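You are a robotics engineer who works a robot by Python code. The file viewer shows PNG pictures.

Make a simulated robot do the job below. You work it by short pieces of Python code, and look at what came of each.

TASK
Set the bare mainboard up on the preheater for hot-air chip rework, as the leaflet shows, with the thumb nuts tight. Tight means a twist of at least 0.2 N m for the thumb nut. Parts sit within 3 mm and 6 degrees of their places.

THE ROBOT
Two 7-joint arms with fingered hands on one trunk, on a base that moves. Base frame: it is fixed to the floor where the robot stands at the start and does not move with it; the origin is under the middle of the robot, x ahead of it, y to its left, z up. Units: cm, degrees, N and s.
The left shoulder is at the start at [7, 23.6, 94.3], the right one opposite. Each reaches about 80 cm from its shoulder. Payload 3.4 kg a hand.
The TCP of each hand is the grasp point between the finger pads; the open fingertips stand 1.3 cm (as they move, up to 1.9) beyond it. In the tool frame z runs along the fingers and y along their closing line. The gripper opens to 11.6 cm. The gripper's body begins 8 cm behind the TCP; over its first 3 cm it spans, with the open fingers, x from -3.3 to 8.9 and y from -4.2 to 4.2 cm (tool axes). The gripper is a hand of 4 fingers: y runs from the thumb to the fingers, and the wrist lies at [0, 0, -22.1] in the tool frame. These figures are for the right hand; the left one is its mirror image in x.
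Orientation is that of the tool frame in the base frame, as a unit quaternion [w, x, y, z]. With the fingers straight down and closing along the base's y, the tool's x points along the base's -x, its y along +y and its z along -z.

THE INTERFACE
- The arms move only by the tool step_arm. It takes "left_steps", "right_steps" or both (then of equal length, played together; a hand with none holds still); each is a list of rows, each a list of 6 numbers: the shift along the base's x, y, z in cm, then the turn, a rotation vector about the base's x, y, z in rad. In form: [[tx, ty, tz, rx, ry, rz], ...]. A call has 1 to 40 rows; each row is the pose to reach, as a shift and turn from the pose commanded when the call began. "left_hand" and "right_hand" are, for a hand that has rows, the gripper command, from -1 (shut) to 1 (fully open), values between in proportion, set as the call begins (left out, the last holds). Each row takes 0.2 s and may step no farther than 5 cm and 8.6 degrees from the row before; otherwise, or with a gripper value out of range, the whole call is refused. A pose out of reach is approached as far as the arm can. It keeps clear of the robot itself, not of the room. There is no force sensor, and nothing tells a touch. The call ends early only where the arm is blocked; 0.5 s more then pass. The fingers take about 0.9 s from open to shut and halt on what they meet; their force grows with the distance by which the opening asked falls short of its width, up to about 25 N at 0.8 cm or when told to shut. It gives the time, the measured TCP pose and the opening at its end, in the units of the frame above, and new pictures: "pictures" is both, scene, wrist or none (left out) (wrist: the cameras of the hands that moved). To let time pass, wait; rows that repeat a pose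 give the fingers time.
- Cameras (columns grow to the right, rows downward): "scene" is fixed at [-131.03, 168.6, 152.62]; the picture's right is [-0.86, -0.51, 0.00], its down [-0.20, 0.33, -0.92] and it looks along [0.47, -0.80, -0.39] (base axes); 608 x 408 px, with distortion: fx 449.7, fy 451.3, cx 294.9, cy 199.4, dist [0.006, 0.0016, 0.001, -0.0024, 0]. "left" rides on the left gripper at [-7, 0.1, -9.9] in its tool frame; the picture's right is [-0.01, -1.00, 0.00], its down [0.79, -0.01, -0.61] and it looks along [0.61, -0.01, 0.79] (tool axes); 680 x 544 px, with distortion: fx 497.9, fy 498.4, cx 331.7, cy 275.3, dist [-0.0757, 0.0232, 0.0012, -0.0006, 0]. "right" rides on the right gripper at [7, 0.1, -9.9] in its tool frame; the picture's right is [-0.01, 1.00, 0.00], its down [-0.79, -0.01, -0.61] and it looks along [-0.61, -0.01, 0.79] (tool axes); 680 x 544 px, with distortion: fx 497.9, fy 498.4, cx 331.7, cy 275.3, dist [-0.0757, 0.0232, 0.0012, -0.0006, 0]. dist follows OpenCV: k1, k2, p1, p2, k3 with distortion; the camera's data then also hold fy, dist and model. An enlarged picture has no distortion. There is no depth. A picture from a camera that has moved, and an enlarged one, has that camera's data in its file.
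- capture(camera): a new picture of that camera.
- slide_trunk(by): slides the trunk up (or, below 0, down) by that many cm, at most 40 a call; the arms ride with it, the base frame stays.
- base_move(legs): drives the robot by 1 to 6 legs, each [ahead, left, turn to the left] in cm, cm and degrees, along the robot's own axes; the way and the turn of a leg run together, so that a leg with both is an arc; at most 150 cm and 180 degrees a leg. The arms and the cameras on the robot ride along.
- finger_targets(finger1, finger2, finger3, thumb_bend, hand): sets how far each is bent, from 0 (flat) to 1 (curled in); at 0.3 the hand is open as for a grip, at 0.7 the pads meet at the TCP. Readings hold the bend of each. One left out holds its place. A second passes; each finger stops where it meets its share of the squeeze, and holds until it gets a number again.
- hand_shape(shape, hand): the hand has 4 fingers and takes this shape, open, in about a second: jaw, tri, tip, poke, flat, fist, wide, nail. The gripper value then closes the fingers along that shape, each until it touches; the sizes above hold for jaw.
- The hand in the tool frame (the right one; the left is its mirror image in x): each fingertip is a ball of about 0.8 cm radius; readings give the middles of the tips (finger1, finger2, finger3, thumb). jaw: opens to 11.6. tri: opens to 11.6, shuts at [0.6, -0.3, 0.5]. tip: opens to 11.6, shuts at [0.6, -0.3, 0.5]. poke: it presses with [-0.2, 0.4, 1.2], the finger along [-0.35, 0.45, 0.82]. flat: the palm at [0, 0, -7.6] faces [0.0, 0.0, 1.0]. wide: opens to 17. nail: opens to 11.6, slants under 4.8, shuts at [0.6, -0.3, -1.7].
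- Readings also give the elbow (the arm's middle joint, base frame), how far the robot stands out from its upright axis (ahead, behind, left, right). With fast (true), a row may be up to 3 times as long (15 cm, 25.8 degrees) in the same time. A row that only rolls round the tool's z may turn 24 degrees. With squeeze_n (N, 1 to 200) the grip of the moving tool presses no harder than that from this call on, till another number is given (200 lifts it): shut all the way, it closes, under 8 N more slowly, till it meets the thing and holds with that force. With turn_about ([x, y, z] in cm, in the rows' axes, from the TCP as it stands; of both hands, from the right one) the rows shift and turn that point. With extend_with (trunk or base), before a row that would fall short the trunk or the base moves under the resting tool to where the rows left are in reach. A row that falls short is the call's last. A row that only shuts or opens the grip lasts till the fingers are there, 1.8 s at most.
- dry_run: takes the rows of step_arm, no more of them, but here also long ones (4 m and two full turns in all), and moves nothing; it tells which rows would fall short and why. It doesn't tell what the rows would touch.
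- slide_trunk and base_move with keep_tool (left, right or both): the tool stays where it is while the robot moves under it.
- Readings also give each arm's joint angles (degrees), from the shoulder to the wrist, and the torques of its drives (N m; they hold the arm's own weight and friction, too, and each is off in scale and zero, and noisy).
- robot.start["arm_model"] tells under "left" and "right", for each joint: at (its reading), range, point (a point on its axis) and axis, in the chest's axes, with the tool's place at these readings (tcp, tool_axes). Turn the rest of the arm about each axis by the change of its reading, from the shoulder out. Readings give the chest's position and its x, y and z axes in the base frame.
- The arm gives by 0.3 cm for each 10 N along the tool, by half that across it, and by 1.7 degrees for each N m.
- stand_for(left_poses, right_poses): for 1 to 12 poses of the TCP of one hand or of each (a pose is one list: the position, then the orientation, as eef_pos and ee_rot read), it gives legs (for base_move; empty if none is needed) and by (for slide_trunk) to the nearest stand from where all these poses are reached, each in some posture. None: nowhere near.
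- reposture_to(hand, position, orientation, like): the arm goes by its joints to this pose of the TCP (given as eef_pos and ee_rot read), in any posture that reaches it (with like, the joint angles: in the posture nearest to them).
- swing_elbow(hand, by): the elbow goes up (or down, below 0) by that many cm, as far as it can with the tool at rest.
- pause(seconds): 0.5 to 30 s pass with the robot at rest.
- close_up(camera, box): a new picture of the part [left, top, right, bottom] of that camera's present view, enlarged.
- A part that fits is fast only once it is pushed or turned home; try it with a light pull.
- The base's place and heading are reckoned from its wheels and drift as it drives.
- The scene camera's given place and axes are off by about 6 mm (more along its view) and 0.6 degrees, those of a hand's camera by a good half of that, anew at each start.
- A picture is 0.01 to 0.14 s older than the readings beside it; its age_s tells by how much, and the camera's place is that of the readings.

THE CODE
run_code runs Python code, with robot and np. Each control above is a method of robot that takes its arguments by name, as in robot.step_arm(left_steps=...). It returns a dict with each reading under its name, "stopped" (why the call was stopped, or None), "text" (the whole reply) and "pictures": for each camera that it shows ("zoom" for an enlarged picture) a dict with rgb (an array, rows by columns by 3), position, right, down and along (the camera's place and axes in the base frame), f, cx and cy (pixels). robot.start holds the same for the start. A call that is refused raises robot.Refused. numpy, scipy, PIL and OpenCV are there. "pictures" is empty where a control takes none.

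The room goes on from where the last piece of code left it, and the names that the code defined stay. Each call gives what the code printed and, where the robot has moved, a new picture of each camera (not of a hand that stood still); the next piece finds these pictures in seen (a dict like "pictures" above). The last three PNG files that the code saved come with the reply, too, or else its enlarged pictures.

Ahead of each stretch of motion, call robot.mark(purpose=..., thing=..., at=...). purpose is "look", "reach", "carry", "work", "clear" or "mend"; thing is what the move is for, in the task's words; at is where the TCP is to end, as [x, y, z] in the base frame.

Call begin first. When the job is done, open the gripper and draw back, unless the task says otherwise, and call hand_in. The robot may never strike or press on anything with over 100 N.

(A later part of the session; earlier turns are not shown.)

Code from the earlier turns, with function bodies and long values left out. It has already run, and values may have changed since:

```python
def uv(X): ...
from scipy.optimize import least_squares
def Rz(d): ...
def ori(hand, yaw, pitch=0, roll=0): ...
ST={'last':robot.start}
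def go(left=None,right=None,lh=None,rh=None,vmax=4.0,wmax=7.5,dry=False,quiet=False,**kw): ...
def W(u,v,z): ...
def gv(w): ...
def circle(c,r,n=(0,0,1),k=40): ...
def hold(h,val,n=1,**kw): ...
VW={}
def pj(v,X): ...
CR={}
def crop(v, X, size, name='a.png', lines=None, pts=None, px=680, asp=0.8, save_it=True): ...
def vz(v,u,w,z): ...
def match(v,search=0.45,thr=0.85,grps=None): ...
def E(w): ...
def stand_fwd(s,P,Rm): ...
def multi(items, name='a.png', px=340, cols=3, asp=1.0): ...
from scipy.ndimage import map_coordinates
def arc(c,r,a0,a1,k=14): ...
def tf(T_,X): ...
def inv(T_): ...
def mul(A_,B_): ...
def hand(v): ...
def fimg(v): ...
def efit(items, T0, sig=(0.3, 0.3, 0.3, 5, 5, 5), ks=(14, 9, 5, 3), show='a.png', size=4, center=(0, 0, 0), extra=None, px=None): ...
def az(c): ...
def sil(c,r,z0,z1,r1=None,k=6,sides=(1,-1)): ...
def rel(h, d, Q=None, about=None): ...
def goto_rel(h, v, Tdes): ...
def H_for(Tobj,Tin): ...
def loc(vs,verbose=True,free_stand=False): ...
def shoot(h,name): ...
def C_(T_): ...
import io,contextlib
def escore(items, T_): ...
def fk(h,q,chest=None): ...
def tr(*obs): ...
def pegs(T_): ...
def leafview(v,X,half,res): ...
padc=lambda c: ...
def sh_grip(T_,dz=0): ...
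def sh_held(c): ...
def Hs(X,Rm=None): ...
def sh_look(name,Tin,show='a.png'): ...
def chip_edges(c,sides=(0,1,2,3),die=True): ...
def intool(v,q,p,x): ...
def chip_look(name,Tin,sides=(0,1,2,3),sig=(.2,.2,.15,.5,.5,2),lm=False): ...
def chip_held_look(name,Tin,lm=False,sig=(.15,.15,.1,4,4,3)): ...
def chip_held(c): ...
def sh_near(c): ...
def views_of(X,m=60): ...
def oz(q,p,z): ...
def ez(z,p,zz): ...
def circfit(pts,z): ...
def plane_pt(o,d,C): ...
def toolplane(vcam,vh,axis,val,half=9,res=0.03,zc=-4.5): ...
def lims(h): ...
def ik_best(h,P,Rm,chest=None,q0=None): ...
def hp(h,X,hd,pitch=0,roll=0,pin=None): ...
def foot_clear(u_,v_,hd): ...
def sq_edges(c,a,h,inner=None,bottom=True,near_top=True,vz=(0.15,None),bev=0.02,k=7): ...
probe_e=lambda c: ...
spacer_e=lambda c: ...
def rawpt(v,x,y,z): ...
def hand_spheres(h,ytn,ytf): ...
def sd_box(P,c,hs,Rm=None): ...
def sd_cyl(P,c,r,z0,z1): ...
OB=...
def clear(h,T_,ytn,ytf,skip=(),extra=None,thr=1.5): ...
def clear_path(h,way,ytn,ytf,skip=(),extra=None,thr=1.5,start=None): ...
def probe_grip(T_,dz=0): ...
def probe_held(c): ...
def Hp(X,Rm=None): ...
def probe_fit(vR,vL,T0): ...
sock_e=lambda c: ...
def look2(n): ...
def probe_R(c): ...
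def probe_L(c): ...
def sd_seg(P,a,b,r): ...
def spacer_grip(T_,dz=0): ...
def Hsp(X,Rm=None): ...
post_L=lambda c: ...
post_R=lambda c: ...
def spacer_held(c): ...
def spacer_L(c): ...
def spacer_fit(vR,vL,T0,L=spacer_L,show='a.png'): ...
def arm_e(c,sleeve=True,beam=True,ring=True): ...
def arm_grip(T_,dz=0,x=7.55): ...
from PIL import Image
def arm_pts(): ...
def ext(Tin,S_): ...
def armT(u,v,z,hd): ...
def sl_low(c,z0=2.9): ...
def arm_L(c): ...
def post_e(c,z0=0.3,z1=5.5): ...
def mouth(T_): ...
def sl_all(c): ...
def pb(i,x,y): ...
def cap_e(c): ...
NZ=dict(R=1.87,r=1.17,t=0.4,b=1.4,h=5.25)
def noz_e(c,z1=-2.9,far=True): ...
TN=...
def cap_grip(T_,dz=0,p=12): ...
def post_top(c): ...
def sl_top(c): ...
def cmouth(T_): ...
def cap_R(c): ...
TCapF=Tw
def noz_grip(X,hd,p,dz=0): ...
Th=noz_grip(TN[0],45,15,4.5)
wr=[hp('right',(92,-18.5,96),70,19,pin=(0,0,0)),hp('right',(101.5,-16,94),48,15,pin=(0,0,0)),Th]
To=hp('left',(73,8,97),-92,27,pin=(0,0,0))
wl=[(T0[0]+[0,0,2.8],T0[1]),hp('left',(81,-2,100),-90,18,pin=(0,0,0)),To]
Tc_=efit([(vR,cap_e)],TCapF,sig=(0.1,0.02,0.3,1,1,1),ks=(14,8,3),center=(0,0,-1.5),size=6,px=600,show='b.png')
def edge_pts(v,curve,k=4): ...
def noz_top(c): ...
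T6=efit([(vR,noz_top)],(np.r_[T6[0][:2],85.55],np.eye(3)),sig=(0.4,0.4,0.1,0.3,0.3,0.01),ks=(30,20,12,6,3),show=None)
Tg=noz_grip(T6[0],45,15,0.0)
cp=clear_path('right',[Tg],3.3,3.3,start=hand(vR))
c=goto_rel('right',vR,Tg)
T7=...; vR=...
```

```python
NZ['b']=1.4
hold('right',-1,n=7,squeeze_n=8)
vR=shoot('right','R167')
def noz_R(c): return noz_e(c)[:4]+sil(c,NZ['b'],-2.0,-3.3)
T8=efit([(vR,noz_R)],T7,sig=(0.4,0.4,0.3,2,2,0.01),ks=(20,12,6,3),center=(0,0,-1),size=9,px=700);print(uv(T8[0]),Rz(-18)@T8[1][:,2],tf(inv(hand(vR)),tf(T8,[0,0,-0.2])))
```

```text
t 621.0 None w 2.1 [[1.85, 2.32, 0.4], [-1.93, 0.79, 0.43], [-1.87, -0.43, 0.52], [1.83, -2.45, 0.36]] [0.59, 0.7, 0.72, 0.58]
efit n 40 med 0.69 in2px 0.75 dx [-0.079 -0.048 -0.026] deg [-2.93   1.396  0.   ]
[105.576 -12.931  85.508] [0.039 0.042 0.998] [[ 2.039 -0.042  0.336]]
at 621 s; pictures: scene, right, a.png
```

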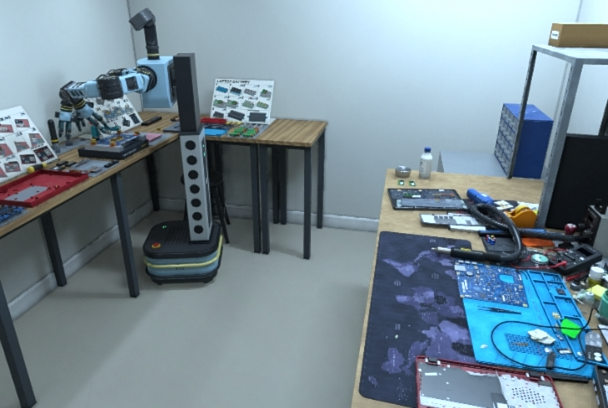

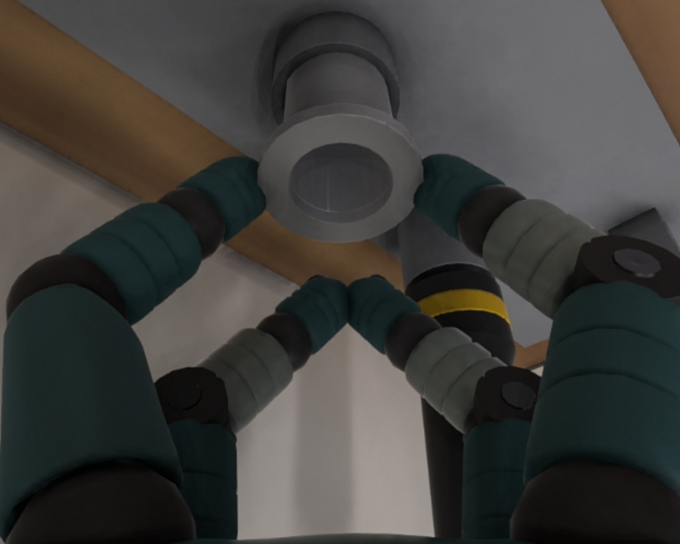

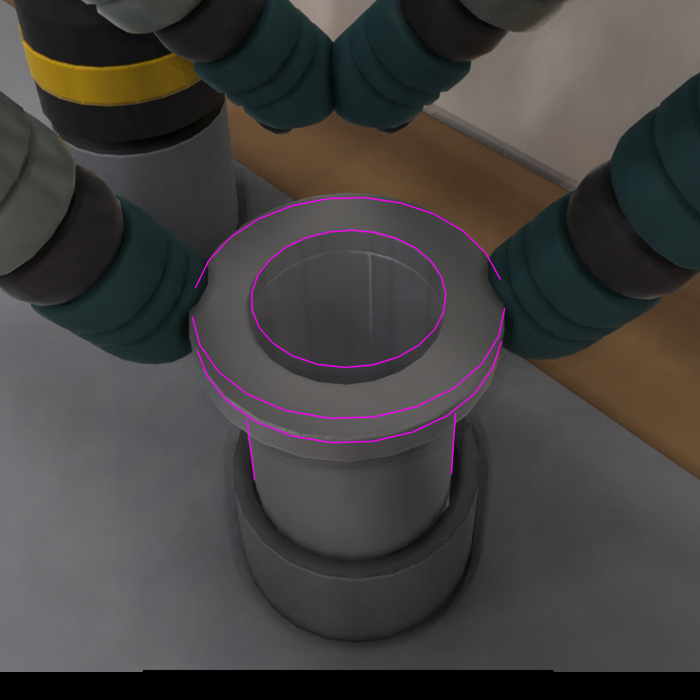

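```python
def best_fit(items,starts,**kw):
    best=None;show=kw.pop('show','a.png')
    for T_ in starts:
        try:
            with contextlib.redirect_stdout(io.StringIO()): T_=efit(items,T_,show=None,**kw)
        except Exception as e: continue
        s=escore(items,T_)
        if best is None or s>best[0]: best=(s,T_)
    kw['ks']=(3,);print('score %.1f'%best[0],end=' ');return efit(items,best[1],show=show,**kw)
f_=np.r_[np.cos(np.radians(62)),np.sin(np.radians(62)),0];l_=np.cross([0,0,1],f_)
st=[(T7[0]+f_*a+[0,0,b],E(l_*np.radians(t))) for a in (-0.35,-0.2) for b in (0,0.15) for t in (-5,-2,0)]
T8=best_fit([(vR,noz_R)],st,sig=(0.4,0.4,0.3,2,2,0.01),ks=(12,6,3),center=(0,0,-1),size=9,px=700);print(uv(T8[0]),Rz(-18)@T8[1][:,2],tf(inv(hand(vR)),tf(T8,[0,0,-0.2])))
```

```text
score 10.7 efit n 68 med 0.50 in2px 0.91 dx [-0.002 -0.004  0.007] deg [-0.015  0.266 -0.   ]
[105.42  -13.042  85.58 ] [-0.026 -0.014  1.   ] [[ 2.186 -0.016  0.221]]
at 621 s; pictures: a.png
```

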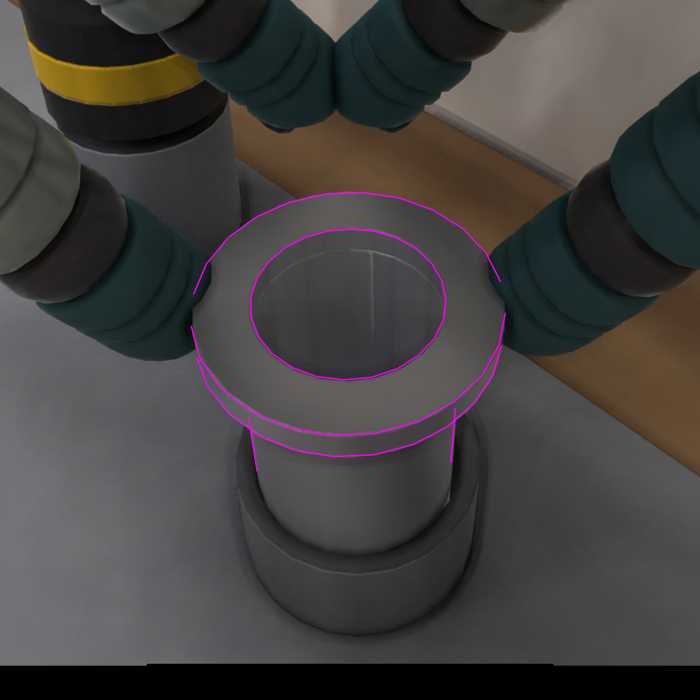

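```python
Nin=mul(inv(hand(vR)),T8)
c=rel('right',np.r_[f_[:2]*0.12,1.2])
robot.mark(purpose='carry',thing='nozzle',at=[float(x) for x in c[0]])
go(right=[c],vmax=0.5)
vR=shoot('right','R168')
T9=efit([(vR,noz_R)],mul(hand(vR),Nin),sig=(0.4,0.4,0.3,2,2,0.01),ks=(20,12,6,3),center=(0,0,-1),size=9,px=700);print(uv(T9[0]),Rz(-18)@T9[1][:,2],tf(inv(hand(vR)),tf(T9,[0,0,-0.2])),vR['tips'])
```

```text
t 622.4 stopped None
right [105.46  22.1   87.3 ] err [-0.081  0.067  0.093] rot err [ 0.194 -0.18   0.077] w 2.22 q [77.3, 18.5, -90.0, 66.2, 74.6, -67.1, -67.4]
efit n 69 med 0.62 in2px 0.88 dx [-0.019 -0.032  0.03 ] deg [-0.611 -0.098  0.   ]
[105.47  -13.026  86.755] [-0.024 -0.004  1.   ] [[ 2.216 -0.016  0.181]] [[ 1.85  2.32  0.4 ]
 [-1.86  0.82  0.42]
 [-1.87 -0.43  0.52]
 [ 1.82 -2.4   0.43]]
at 622 s; pictures: scene, right, a.png
```

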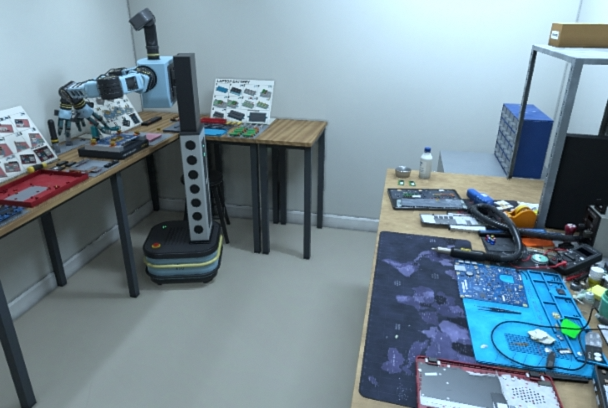

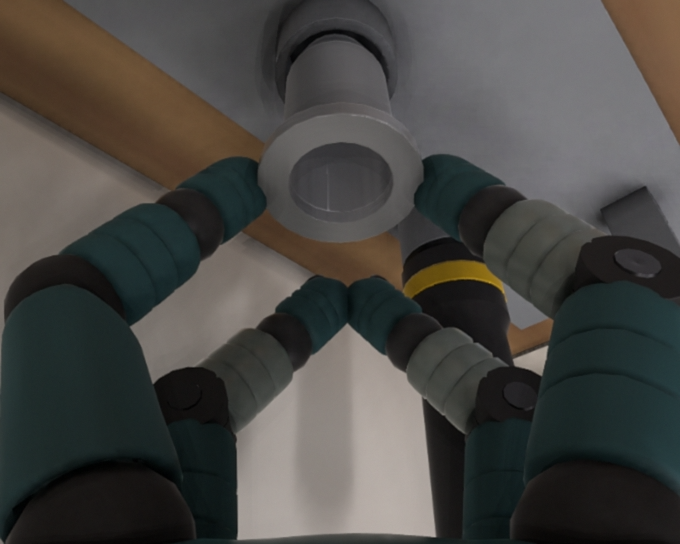

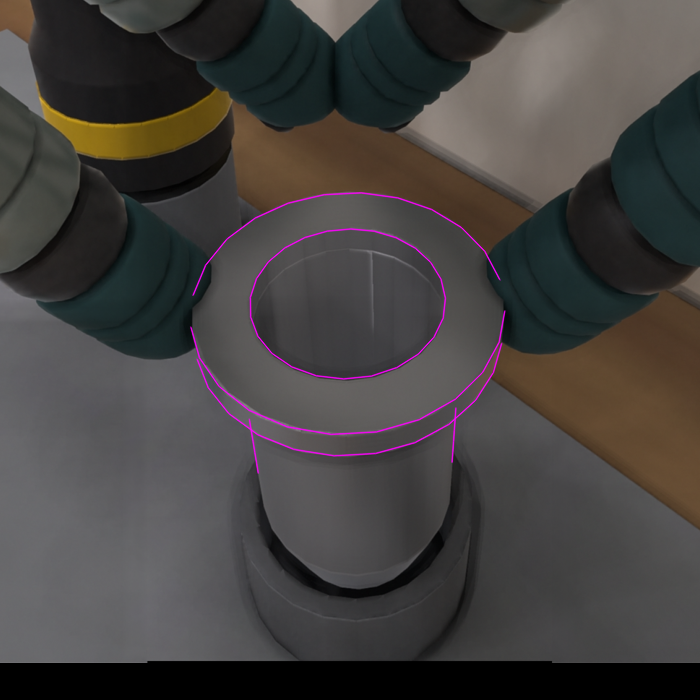

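```python
Nin=mul(inv(hand(vR)),T9)
noz_pts=np.array([(0,0,z,1.42) for z in (-1.5,-2.5,-3.3,-4.1)]+[(0,0,-0.2,1.9)])
I3=np.eye(3)
ways=[H_for((T9[0]+[0,0,2.2],T9[1]),Nin),H_for((W(101,-15,96),I3),Nin),H_for((W(88,-15.5,100.8),I3),Nin),H_for((W(76,-11.5,101.3),I3),Nin),H_for((W(71.83,-7.25,100.3),I3),Nin)]
cp=clear_path('right',ways,2.4,0.65,skip=('nozzle',),extra=ext(Nin,noz_pts),start=hand(vR),thr=2.5);print(cp)
cs=[goto_rel('right',vR,w) for w in ways]
r=go(right=cs,dry=True)
if min(min(o.values(),default=9) for o in cp)>0.5 and 'every row' in r['text']:
    robot.mark(purpose='carry',thing='nozzle',at=[float(x) for x in cs[-1][0]])
    go(right=cs,vmax=2.5)
    vR,vL=look2(169)
    Tw=mul(hand(vR),Nin)
    multi([(vL,W(71.83,-7.25,96.5),11),(vR,W(71.83,-7.25,96.5),11)],'a.png',px=750)
```

```text
[{'wand': 1.82, 'table': 1.14}, {'wand': 1.82}, {}, {}, {'arm': 1.36}]
11 rows every row is in reach
right fingertips at the last pose, as now bent (base frame): [[68.9, 16.7, 100.0], [72.0, 19.2, 100.9], [73.1, 18.6, 100.8], [73.1, 14.5, 99.9]]
t 626.6 stopped None
right [ 71.73  17.06 100.89] err [-0.06   0.018  0.173] rot err [-0.187 -0.137 -0.054] w 0.01 q [92.1, 5.2, -86.8, 118.3, 79.5, -90.1, -4.2]
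R169 n 11 med 0.27 out 1 d_est [ 0.138 -0.055 -0.123] [-0.027 -0.119  0.024] d_cmd [ 0.083 -0.003 -0.007] [-0.114 -0.257 -0.023]
L169 n 32 med 0.15 out 0 d_est [ 0.063  0.026 -0.131] [0.029 0.026 0.131] d_cmd [ 0.078  0.118 -0.069] [ 0.119 -0.09   0.099]
at 627 s; pictures: scene, right, a.png
```

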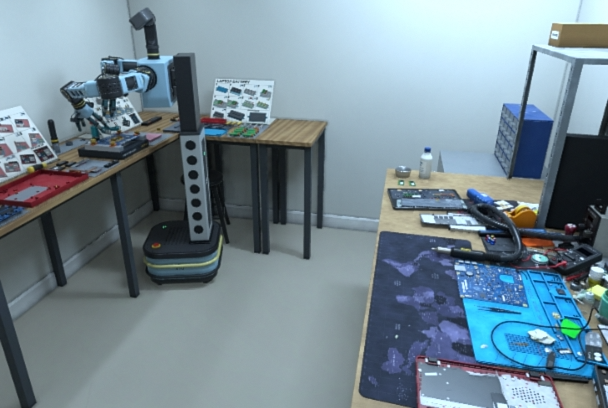

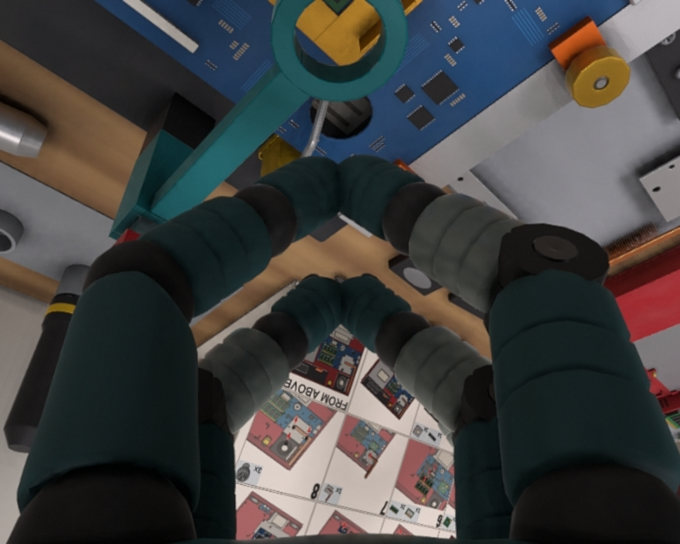

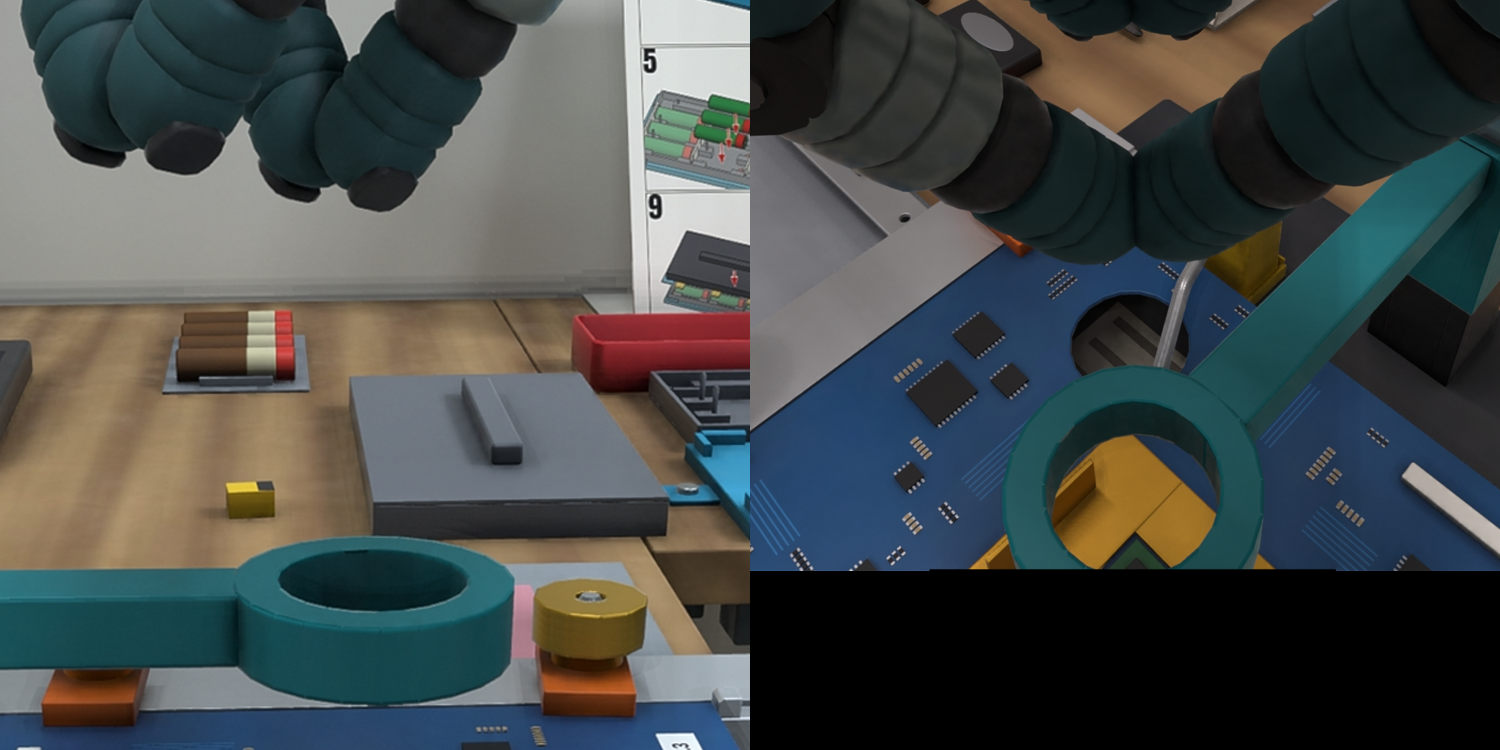

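```python
crop(vR,(150,420),700,'a.png',px=900)
s=robot.capture(camera='scene')['pictures']['scene']
z=robot.close_up(camera='scene',box=[20,100,140,180])['pictures']['zoom']
Image.fromarray(z['rgb']).save('b.png')
for p in [(60,370),(100,430),(130,440)]: print(uv(vz(vR,*p,81.4)))
print(uv(vR['position']))
```

```text
[ 93.74  -15.647  81.4  ]
[ 94.748 -14.592  81.4  ]
[ 94.588 -14.042  81.4  ]
[ 66.664 -12.803 108.911]
at 627 s; pictures: a.png, b.png
```

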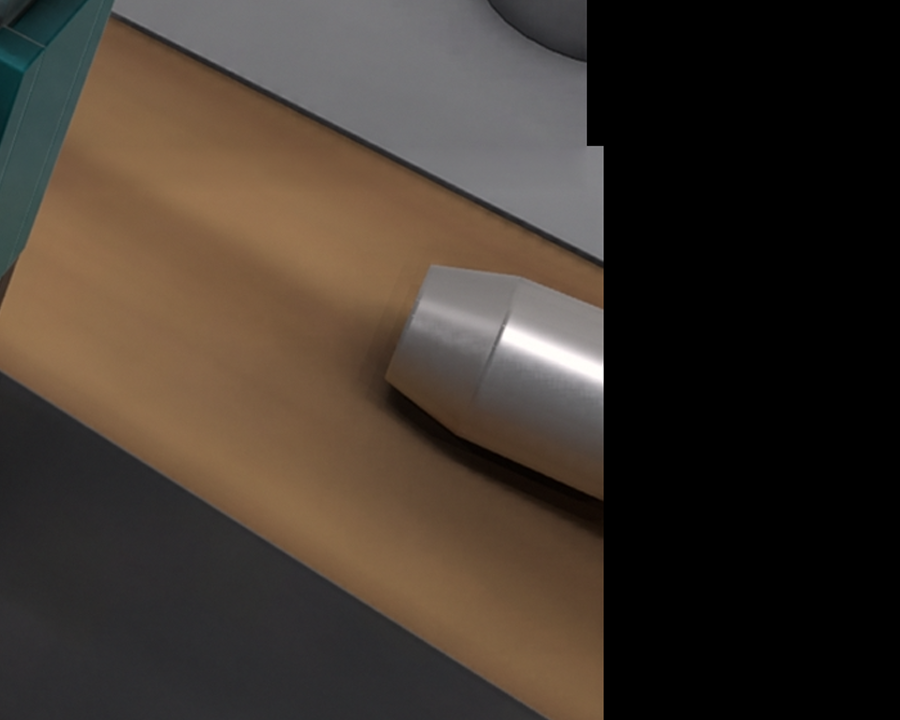

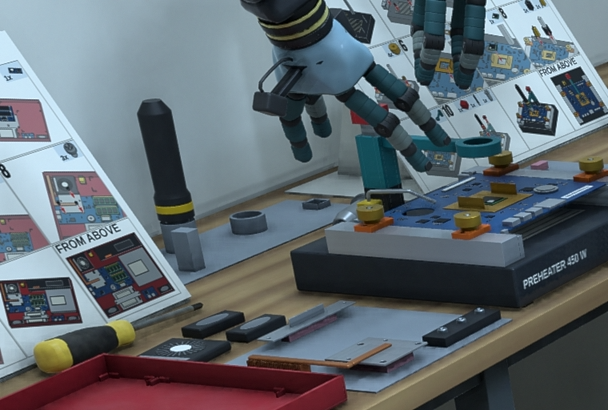

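```python
q=CR['a']
for p,z in [((410,321),81.2),((490,355),81.35),((600,403),81.55),((431,266),81.6),((387,378),80.8)]: print(oz(q,p,z))
def lying(u,v,H,tilt=7.5):
    # (u,v): flange-top centre; H: heading (table frame) flange->tip
    a=Rz(18+H)@np.array([np.cos(np.radians(tilt)),0,-np.sin(np.radians(tilt))]);z=-a;y=Rz(18+H)@np.array([0,1.0,0]);x=np.cross(y,z)
    return (W(u,v,79.92+1.9*np.cos(np.radians(tilt))+0.4*np.sin(np.radians(tilt))),np.c_[x,y,z])
NZ.update(c=4.2,rt=0.95,h=5.4)
def noz_tip(c):
    p=NZ;a=az(c)
    return sil(c,p['b'],-2.6,-p['c']+0.1,k=8)+sil(c,p['b'],-p['c']-0.1,-p['h']+0.1,r1=p['rt']+0.03)+[arc([0,0,-p['c']],p['b'],a-70,a+70,10),arc([0,0,-p['h']],p['rt'],a-70,a+70,10)]
st=[]
for H in (65,75,85,95):
    T_=lying(0,0,H);tip=uv(tf(T_,[0,0,-5.4])[0]);o=oz(q,(410,321),tip[2]);st.append(lying(o[0]-tip[0],o[1]-tip[1],H))
TL=best_fit([(vR,noz_tip)],st,sig=(0.3,0.3,0.03,3,3,8),ks=(20,12,6,3),center=(0,0,-4),size=7,px=700)
print(uv(TL[0]),Rz(-18)@-TL[1][:,2],az(Rz(-18)@-TL[1][:,2]))
print({k:ST['last'][k] for k in ST['last'] if k not in ('text','pictures') and 'left' not in k})
print([(j['range']) for j in robot.start['arm_model']['right']['joints']] if 'joints' in robot.start['arm_model']['right'] else robot.start['arm_model']['right'])
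```

```text
[ 94.32 -13.16  81.2 ]
[ 94.36 -14.36  81.35]
[ 94.38 -15.93  81.55]
[ 95.34 -13.03  81.6 ]
[ 93.28 -13.28  80.8 ]
score 10.4 efit n 42 med 0.35 in2px 0.88 dx [-0.025  0.002  0.002] deg [0.478 0.208 0.206]
[ 94.472 -18.453  81.857] [-0.101  0.993 -0.055] 95.78766671336383
{'stopped': None, 'clock': 626.6, 'right_eef_pos': [71.73, 17.06, 100.89], 'right_ee_rot': [0.1, -0.509, 0.852, 0.067], 'right_gripper_width': 0.01, 'right_shape': 'jaw', 'right_bend': [0.71, 0.71, 0.71, 0.71], 'right_fingertips': [[1.86, 0.5, 0.35], [-1.92, 0.47, 0.54], [-1.86, -0.59, 0.49], [1.81, -0.58, 0.36]], 'right_joint angles': [92.1, 5.2, -86.8, 118.3, 79.5, -90.1, -4.2], 'right_joint torques': [9.81, 0.32, 6.45, -0.29, -0.29, 0.2, -0.03], 'right_elbow': [93.69, -6.41, 121.08], "right joints allow a turn about the tool's z of": [180.0, -160.0], 'robot x, y, heading': [52.09, -7.27, 34.4], 'stands out': [42.3, 26.3, 57.3, 29.7], 'chest position': [52.1, -6.87, 119.9], 'chest axes': [[0.8237, 0.5671, -0.0021], [-0.5671, 0.8237, -0.0014], [0.001, 0.0023, 1.0]]}
{'at': [163.84, 9.37, -146.65, 54.81, 161.81, -115.14, -67.1], 'range': [[-66.0, 170.0], [-23.0, 147.0], [-147.0, 147.0], [2.0, 144.0], [-164.0, 164.0], [-115.0, 115.0], [-172.0, 172.0]], 'point': [[6.8, -16.94, 0.02], [6.8, -23.63, 0.02], [9.04, -24.96, 7.8], [16.64, -26.53, 25.54], [24.0, -24.42, 32.15], [41.2, -17.21, 40.99], [41.22, -17.19, 35.49]], 'axis': [[0.0, -1.0, -0.0002], [0.961, 0.0001, -0.2764], [0.2727, -0.163, 0.9482], [-0.4907, 0.8242, 0.2828], [0.8335, 0.3494, 0.4281], [0.3869, -0.9221, -0.0007], [0.003, 0.0021, -1.0]], 'slides': [False, False, False, False, False, False, False], 'tcp': [41.27, -17.16, 18.85], 'tool_axes': [[-1.0, 0.0024, -0.003], [0.0024, 1.0, 0.0021], [0.003, 0.0021, -1.0]]}
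at 627 s; pictures: a.png
```

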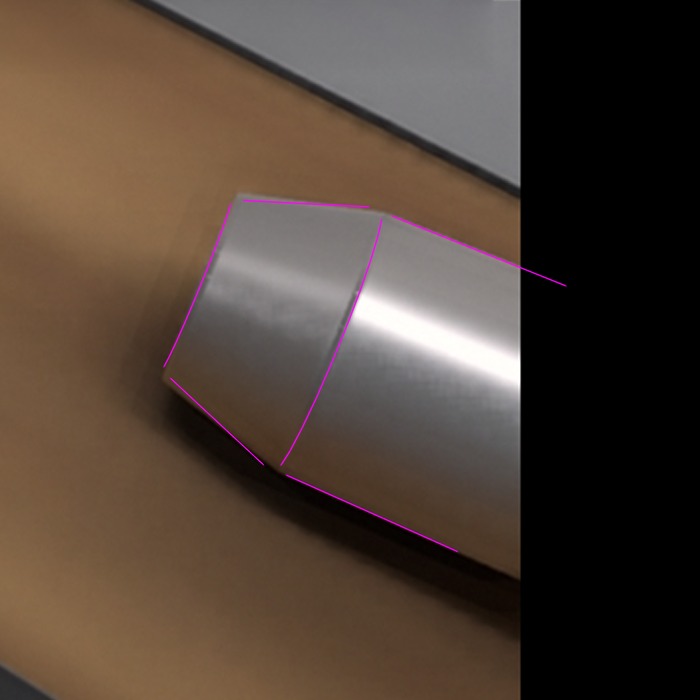

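```python
OB['holder']=lambda P:sd_cyl(P,np.array([105.73,-12.95]),1.8,80,82.2)
def set_noz(T_):
    a,b=uv(tf(T_,[0,0,-0.2])[0]),uv(tf(T_,[0,0,-4.0])[0]);Rt=Rz(-18)@T_[1];o=uv(T_[0])
    OB['nozzle']=lambda P:np.minimum(sd_cyl((P-o)@Rt,np.zeros(2),1.9,-0.4,0),sd_cyl((P-o)@Rt,np.zeros(2),1.4,-5.2,0))
def cage(T_,H,p,s0=1.3,off=-0.55,back=0,dz=0):
    Rg=ori('right',18+H+180,-p);X=tf(T_,[off,0,-s0])[0]
    return (X-Rg@np.array([-1.88,0,0.45+back])+[0,0,dz],Rg)
def ikm(h,T_):
    P,Rm=C_(T_);rs=[ik_best(h,P,Rm,q0=np.array(s,float)) for s in ([80,15,-88,90,78,-70,120],[80,15,-88,90,78,-70,-60],[80,15,-88,90,78,-70,30],[60,40,-60,90,40,-60,140])]
    return min(rs,key=lambda r:(r[1]>0.1,-r[2]))
for H in (90,96):
  TL=lying(94.35+(H-90)*0.03,-18.45,H);set_noz(TL);print(TL[1][:,0])
  for p in (35,40,45,50,55):
    Tg=cage(TL,H,p);r=ikm('right',Tg)
    print(H,p,clear('right',Tg,3.0,3.0,thr=2.5),r[0].round(0),'%.2f'%r[1])
```

```text
[-0.04   0.124  0.991]
90 35 {'leaflet': 1.63, 'nozzle': 0.63, 'table': 0.17, 'heater': 2.04} [ 52.  46. -77. 100.  78. -48.  62.] 0.00
90 40 {'leaflet': 0.71, 'nozzle': 0.63, 'table': 0.2, 'heater': 2.04} [ 41.  46. -65. 100.  78. -48.  55.] 0.00
90 45 {'leaflet': -0.16, 'nozzle': 0.62, 'table': 0.23, 'heater': 2.04} [ 35.  47. -60.  99.  82. -45.  48.] 0.00
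90 50 {'leaflet': -0.7, 'nozzle': 0.61, 'table': 0.23, 'heater': 2.04} [ 28.  46. -53.  98.  86. -44.  40.] 0.00
90 55 {'leaflet': -0.74, 'nozzle': 0.61, 'table': 0.22, 'heater': 2.04} [ 21.  43. -44.  97.  90. -45.  31.] 0.00
[-0.053  0.119  0.991]
96 35 {'leaflet': 1.36, 'nozzle': 0.63, 'table': 0.17, 'heater': 2.36} [ 43.  43. -64.  97.  78. -56.  51.] 0.00
96 40 {'leaflet': 0.45, 'nozzle': 0.63, 'table': 0.2, 'heater': 2.39} [ 39.  43. -60.  96.  82. -54.  45.] 0.00
96 45 {'leaflet': -0.35, 'nozzle': 0.62, 'table': 0.23, 'heater': 2.42} [ 33.  43. -54.  96.  85. -52.  38.] 0.00
96 50 {'leaflet': -1.0, 'nozzle': 0.61, 'table': 0.23, 'heater': 2.47} [ 27.  42. -47.  94.  89. -52.  31.] 0.00
96 55 {'leaflet': -1.53, 'nozzle': 0.61, 'table': 0.22} [ 21.  39. -40.  92.  92. -54.  24.] 0.00
at 627 s; pictures: none, as the robot has not moved
```

```python
TL=lying(94.45,-18.45,93);set_noz(TL)
Th=cage(TL,93,38,dz=5.5)
wr=[hp('right',(80,-14,101),0,4,pin=(0,0,0)),hp('right',(88,-17,97),-50,-16,pin=(0,0,0)),hp('right',(93,-16.5,92),-82,-33,pin=(0,0,0)),Th]
print(uv(Th[0]),clear_path('right',wr,3.1,3.1,thr=3.5,start=hand(vR)))
r=go(right=[C_(w) for w in wr],dry=True)
def armpts(h,T_,q0):
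    q=ik_best(h,*C_(T_),q0=np.array(q0,float))[0];pts=fk(h,q,None)[2]
    return q,np.array([uv(stand_fwd(3,np.array(p),np.eye(3))[0]) for p in pts])
q=ST['last']['right_joint angles']
for w in wr+[cage(TL,93,38)]:
    q,pts=armpts('right',w,q);fa=np.linspace(pts[3],pts[5],12);print(q.round(0),'elbow',pts[3].round(0),'wrist',pts[5].round(0),'forearm-leaflet %.1f'%(OB['leaflet'](fa).min()))
```

```text
[ 94.323 -16.032  88.153] [{}, {'cap': 3.0}, {}, {'leaflet': 2.88, 'nozzle': 3.09}]
20 rows every row is in reach
right fingertips at the last pose, as now bent (base frame): [[94.7, 15.8, 89.0], [95.8, 13.0, 86.6], [94.7, 12.6, 86.6], [93.7, 15.3, 89.0]]
[ 98.  22. -91. 118.  94. -90.  24.] elbow [ 88. -43. 123.] wrist [ 78. -14. 123.] forearm-leaflet 25.8
[ 88.  40. -91. 109.  99. -77.  45.] elbow [ 87. -52. 119.] wrist [ 92. -22. 118.] forearm-leaflet 20.1
[ 77.  51. -91. 109.  93. -52.  62.] elbow [ 84. -57. 115.] wrist [ 94. -28. 111.] forearm-leaflet 13.4
[ 70.  51. -92. 105.  92. -42.  59.] elbow [ 83. -57. 113.] wrist [ 95. -30. 106.] forearm-leaflet 10.5
[ 65.  48. -94.  98.  92. -37.  54.] elbow [ 83. -56. 111.] wrist [ 95. -30. 100.] forearm-leaflet 7.9
at 627 s; pictures: scene
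```

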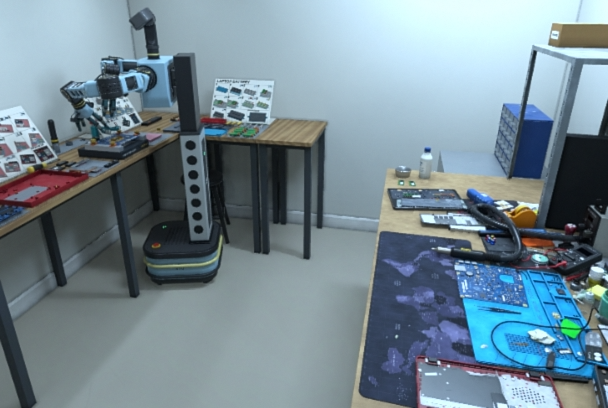

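```python
robot.mark(purpose='mend',thing='nozzle (fallen on the table)',at=[float(x) for x in C_(Th)[0]])
go(right=[C_(w) for w in wr],rh=gv(4.6),vmax=3.2,wmax=7)
vR=shoot('right','R170');print(match(vR,0.45,0.85))
print(uv(np.array(ST['last']['right_elbow'])))
def noz_ly(c):
    p=NZ;a=az(c)
    return sil(c,p['b'],-0.8,-p['c']+0.1,k=10)+sil(c,p['b'],-p['c']-0.1,-p['h']+0.1,r1=p['rt']+0.03)+[arc([0,0,-p['h']],p['rt'],a-70,a+70,10),arc([0,0,0],p['R'],a-75,a+75,12),arc([0,0,-p['t']],p['R'],a-75,a+75,12)]+sil(c,p['R'],-0.08,-0.32,k=3)
NZ['rt']=1.0
crop(vR,tf(TL,[0,0,-2.7])[0],10,'a.png',lines=[tf(TL,c) for c in noz_ly(tf(inv(TL),vR['position'])[0])],px=800)
z=robot.close_up(camera='scene',box=[30,60,150,160])['pictures']['zoom'];Image.fromarray(z['rgb']).save('b.png')
```

```text
t 632.1 stopped None
right [94.9  13.98 88.41] err [0.059 0.038 0.313] rot err [-0.045  0.108 -0.021] w 4.53 q [60.8, 50.4, -79.7, 105.0, 87.1, -48.3, 59.8]
0
[ 82.539 -57.248 110.63 ]
at 632 s; pictures: scene, right, a.png, b.png
```

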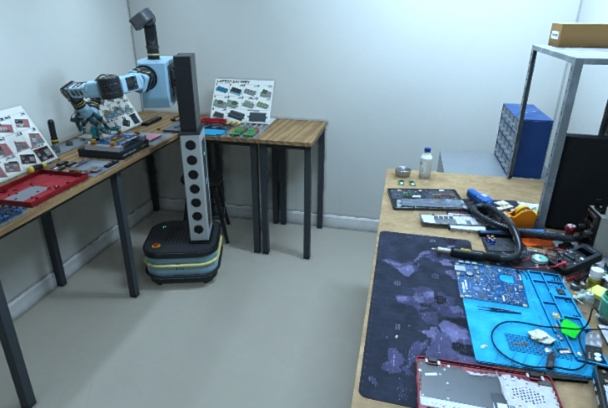

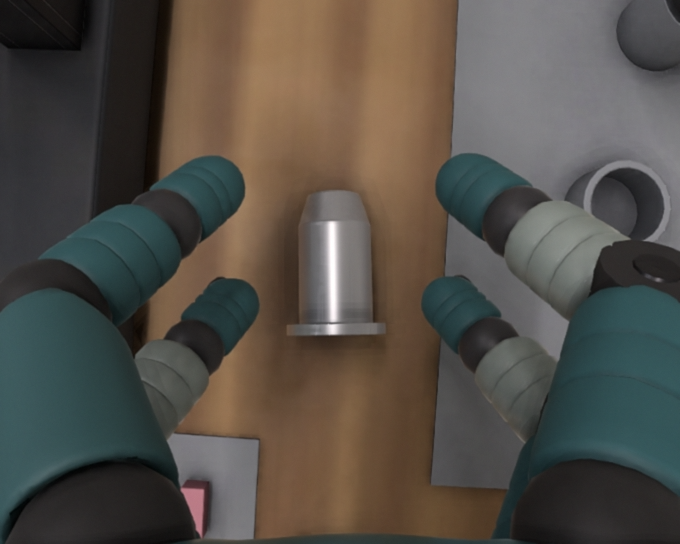

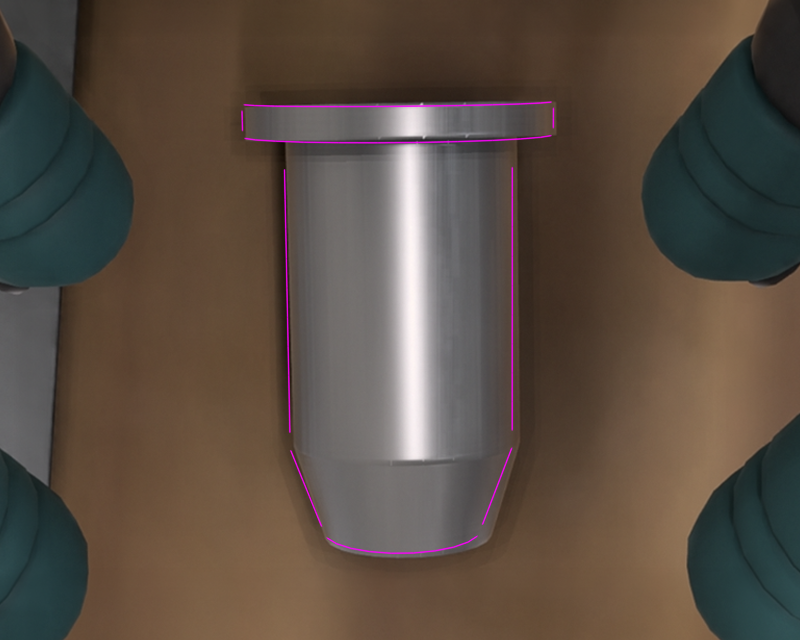

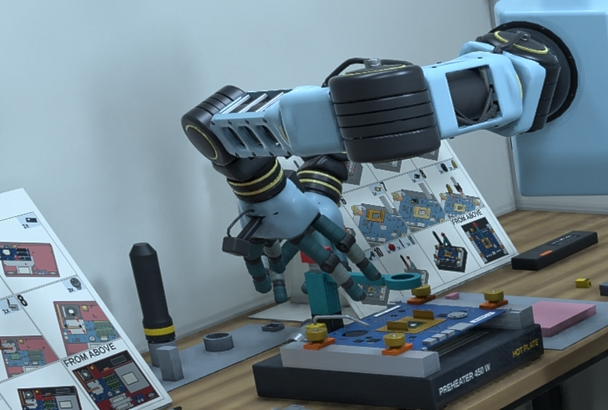

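```python
NZ.update(t=0.42,h=5.45)
TL2=efit([(vR,noz_ly)],TL,sig=(0.3,0.3,0.05,1,1,4),ks=(20,12,6,3),show=None);H=az(Rz(-18)@-TL2[1][:,2]);print(uv(TL2[0]),H,TL2[1][:,2])
TL2=lying(*uv(TL2[0])[:2],H);set_noz(TL2)
Tg=cage(TL2,H,38,s0=1.35,off=-0.5)
cp=clear_path('right',[Tg],3.05,3.05,start=hand(vR),thr=2.5);print(cp,uv(tf(Tg,[-1.88,0,0.45])[0]))
c=goto_rel('right',vR,Tg)
if min(v_ for k,v_ in cp[0].items() if k!='table')>0.45:
    robot.mark(purpose='mend',thing='nozzle (fallen on the table)',at=[float(x) for x in c[0]])
    go(right=[c],vmax=1.3)
    vR=shoot('right','R171')
    TL3=efit([(vR,noz_ly)],TL2,sig=(0.3,0.3,0.2,1,1,2),ks=(24,12,6,3),center=(0,0,-2.7),size=10,px=700);print(uv(TL3[0]))
    print(tf(inv(TL3),tf(hand(vR),vR['tips'])))
```

```text
efit n 69 med 1.20 in2px 0.91 dx [-0.033 -0.009  0.021] deg [1.08  0.423 0.502]
[ 94.416 -18.448  81.877] 93.50245585709307 [ 0.364 -0.925  0.11 ]
[{'leaflet': 1.13, 'nozzle': 0.62, 'table': 0.23, 'heater': 2.16}] [ 94.338 -17.177  81.184]
t 633.4 stopped None
right [94.65 13.96 82.53] err [-0.068  0.137  0.12 ] rot err [-0.185  0.212  0.042] w 4.53 q [55.0, 47.5, -81.4, 98.8, 85.8, -43.3, 53.9]
efit n 69 med 1.56 in2px 0.70 dx [-0.009  0.076 -0.043] deg [ 1.361  0.534 -0.086]
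[ 94.431 -18.373  81.813]
[[ 1.983 -2.853 -4.121]
 [-0.775 -2.924 -1.279]
 [-0.662  3.336 -1.265]
 [ 1.922  3.217 -3.955]]
at 633 s; pictures: scene, right, a.png
```

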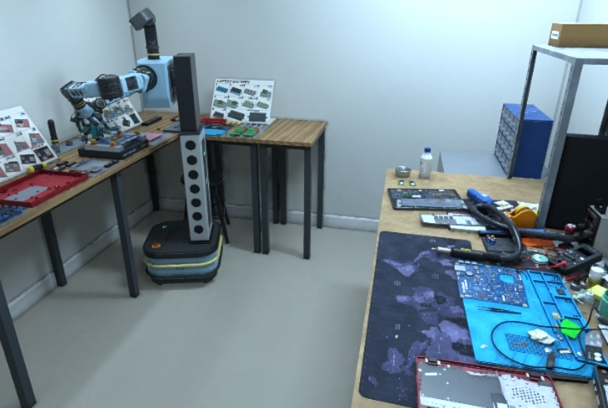

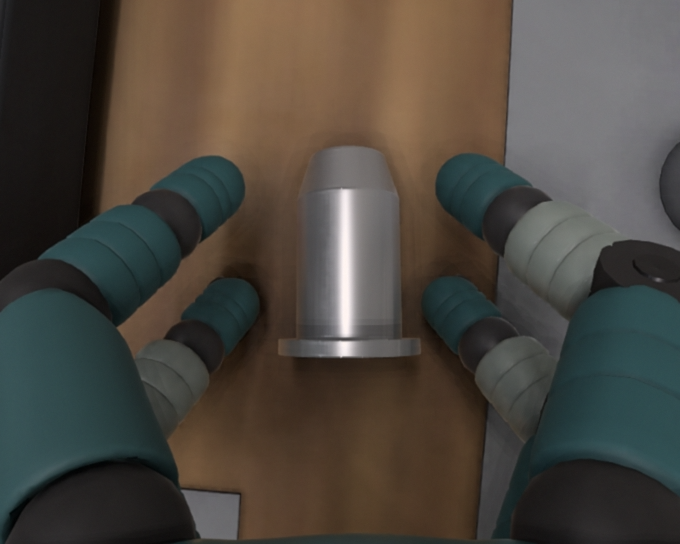

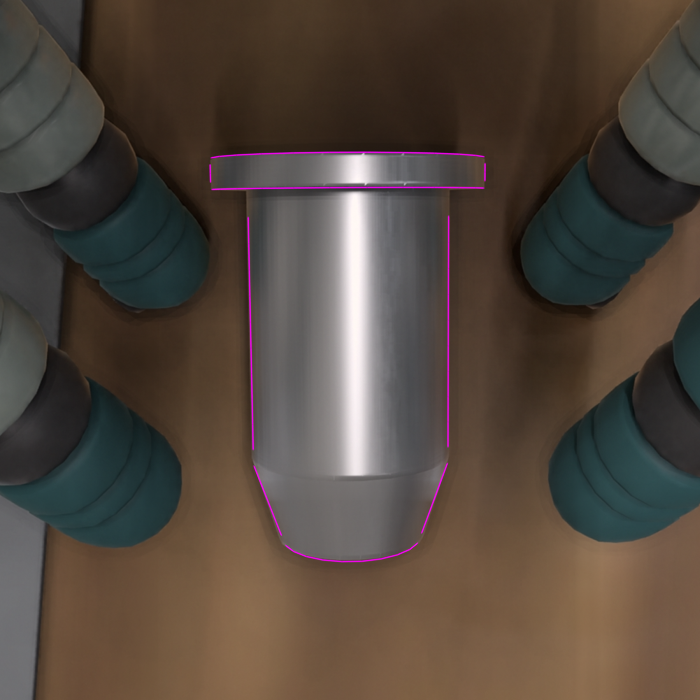

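```python
d=TL3[1]@np.array([0.14,-0.18,-0.03])
c=rel('right',d)
robot.mark(purpose='mend',thing='nozzle (fallen on the table)',at=[float(x) for x in c[0]])
go(right=[c])
hold('right',-1,n=7,squeeze_n=6)
vR=shoot('right','R172')
def noz_G(c):
    p=NZ;a=az(c)
    return sil(c,p['b'],-2.2,-3.2,k=6)+[arc([0,0,0],p['R'],a-70,a+70,12),arc([0,0,-p['t']],p['R'],a-60,a+60,12)]
crop(vR,tf(TL3,[0,0,-2.7])[0],10,'a.png',lines=[tf(TL3,c) for c in noz_ly(tf(inv(TL3),vR['position'])[0])],px=800);
print(tf(inv(TL3),tf(hand(vR),vR['tips'])))
```

```text
t 634.0 stopped None
right [94.87 14.06 82.6 ] err [0.001 0.129 0.054] rot err [-0.256  0.174 -0.129] w 4.55 q [55.2, 47.2, -81.2, 98.3, 86.0, -43.6, 53.8]
t 636.8 None w 0.62 [[1.92, 0.78, 0.38], [-1.87, 1.93, 0.36], [-1.95, -1.75, 0.53], [1.91, -0.5, 0.37]] [0.71, 0.62, 0.63, 0.7]
[[ 2.167 -0.792 -3.976]
 [-0.452 -1.947 -1.238]
 [-0.629  1.733 -1.291]
 [ 2.167  0.488 -3.959]]
at 637 s; pictures: scene, right, a.png
```

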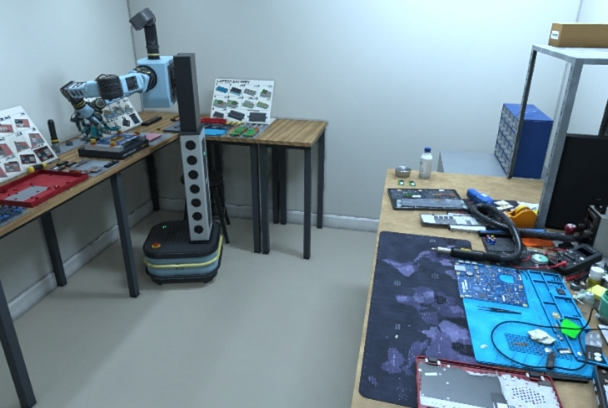

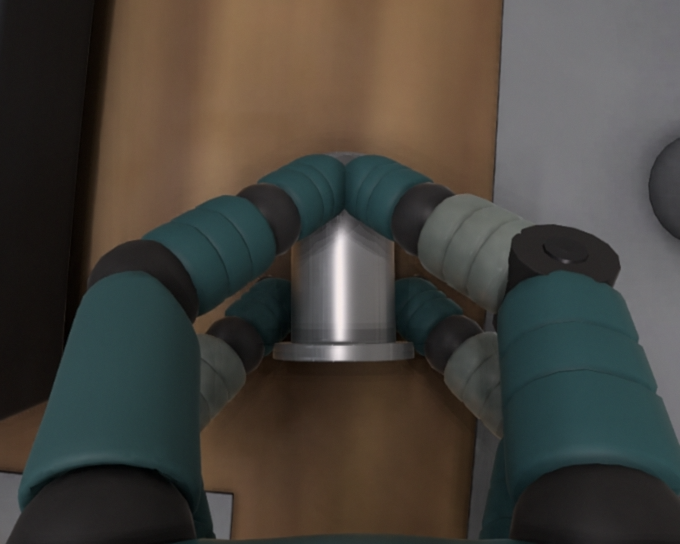

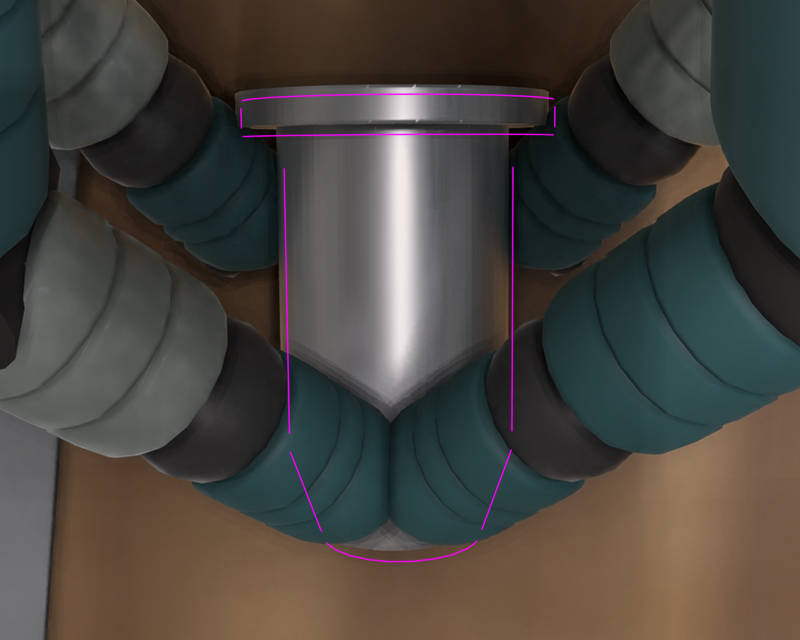

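```python
def noz_G(c):
    p=NZ;a=az(c)
    return sil(c,p['b'],-0.7,-2.8,k=9)+[arc([0,0,0],p['R'],a-75,a+75,12),arc([0,0,-p['t']],p['R'],a-70,a+70,12),arc([0,0,-p['h']],p['rt'],a-30,a+30,5)]+sil(c,p['R'],-0.08,-0.32,k=3)
TL4=efit([(vR,noz_G)],(TL3[0]+TL3[1]@np.array([0,0,0.1]),TL3[1]),sig=(0.3,0.3,0.3,3,3,3),ks=(20,12,6,3),center=(0,0,-2.7),size=9,px=600)
Nin=mul(inv(hand(vR)),TL4);print(Nin[0],-Nin[1][:,2],'gamma',np.degrees(np.arccos(-Nin[1][2,2])));print(tf(inv(Nin),vR['tips']))
def upright(X,hd,Nin):
    # hand pose that holds the nozzle upright with its flange top at X, hand heading hd
    a=Nin[1][:,2];g=np.degrees(np.arctan2(-a[0],-a[2]));R0=ori('right',17+hd,g);w=R0@a
    ax=np.cross(w,[0,0,1]);R1=E(ax/ (np.linalg.norm(ax)+1e-12)*np.arcsin(np.linalg.norm(ax)))@R0
    return (np.array(X)-R1@Nin[0],R1)
for hd in (45,60,75,90):
    out=[]
    for z in (100.3,94.7):
        T_=upright(W(71.83,-7.25,z),hd,Nin);q,pts=armpts('right',T_,[85,10,-88,115,78,-90,-20]);out.append((q.round(0),pts[3].round(0),pts[5].round(0)))
    print(hd,out,clear('right',T_,3.5,1.9,skip=('nozzle',),thr=3))
```

```text
efit n 49 med 0.97 in2px 0.84 dx [ 0.067  0.008 -0.048] deg [-0.117 -0.229  0.183]
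[-2.558  0.045 -0.864] [ 0.717 -0.001  0.697] gamma 45.80915866869052
[[ 2.227 -0.746 -4.077]
 [-0.404 -1.885 -1.345]
 [-0.569  1.796 -1.409]
 [ 2.232  0.534 -4.064]]
45 [(array([ 100.,   -2., -108.,  140.,   41.,  -93.,   31.]), array([ 85., -32., 124.]), array([ 60., -19., 113.])), (array([  87.,   -2., -117.,  136.,   27.,  -95.,   29.]), array([ 85., -32., 117.]), array([ 60., -19., 108.]))] {'arm': -0.91, 'board': 2.83, 'nuts': 2.61, 'shield': 1.76}
60 [(array([ 102.,    8., -112.,  144.,   34.,  -78.,   18.]), array([ 87., -37., 125.]), array([ 63., -21., 113.])), (array([  76.,   16., -114.,  141.,   14.,  -84.,    2.]), array([ 87., -41., 112.]), array([ 63., -22., 108.]))] {'arm': -0.91, 'board': 2.83, 'nuts': 2.61, 'shield': 1.7}
75 [(array([ 115.,   14., -120.,  144.,   30.,  -52.,   12.]), array([ 86., -40., 130.]), array([ 68., -22., 113.])), (array([  72.,   29., -110.,  143.,   15.,  -66.,  -19.]), array([ 86., -47., 111.]), array([ 67., -24., 108.]))] {'arm': -0.91, 'board': 2.83, 'nuts': 2.62, 'shield': 1.93}
90 [(array([  85.,   37., -103.,  144.,   41.,  -49.,  -40.]), array([ 87., -50., 117.]), array([ 72., -24., 113.])), (array([  72.,   38., -106.,  140.,   29.,  -48.,  -43.]), array([ 85., -51., 112.]), array([ 72., -24., 108.]))] {'arm': -0.91, 'board': 2.83, 'nuts': 2.86, 'shield': 2.21}
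at 637 s; pictures: a.png
```

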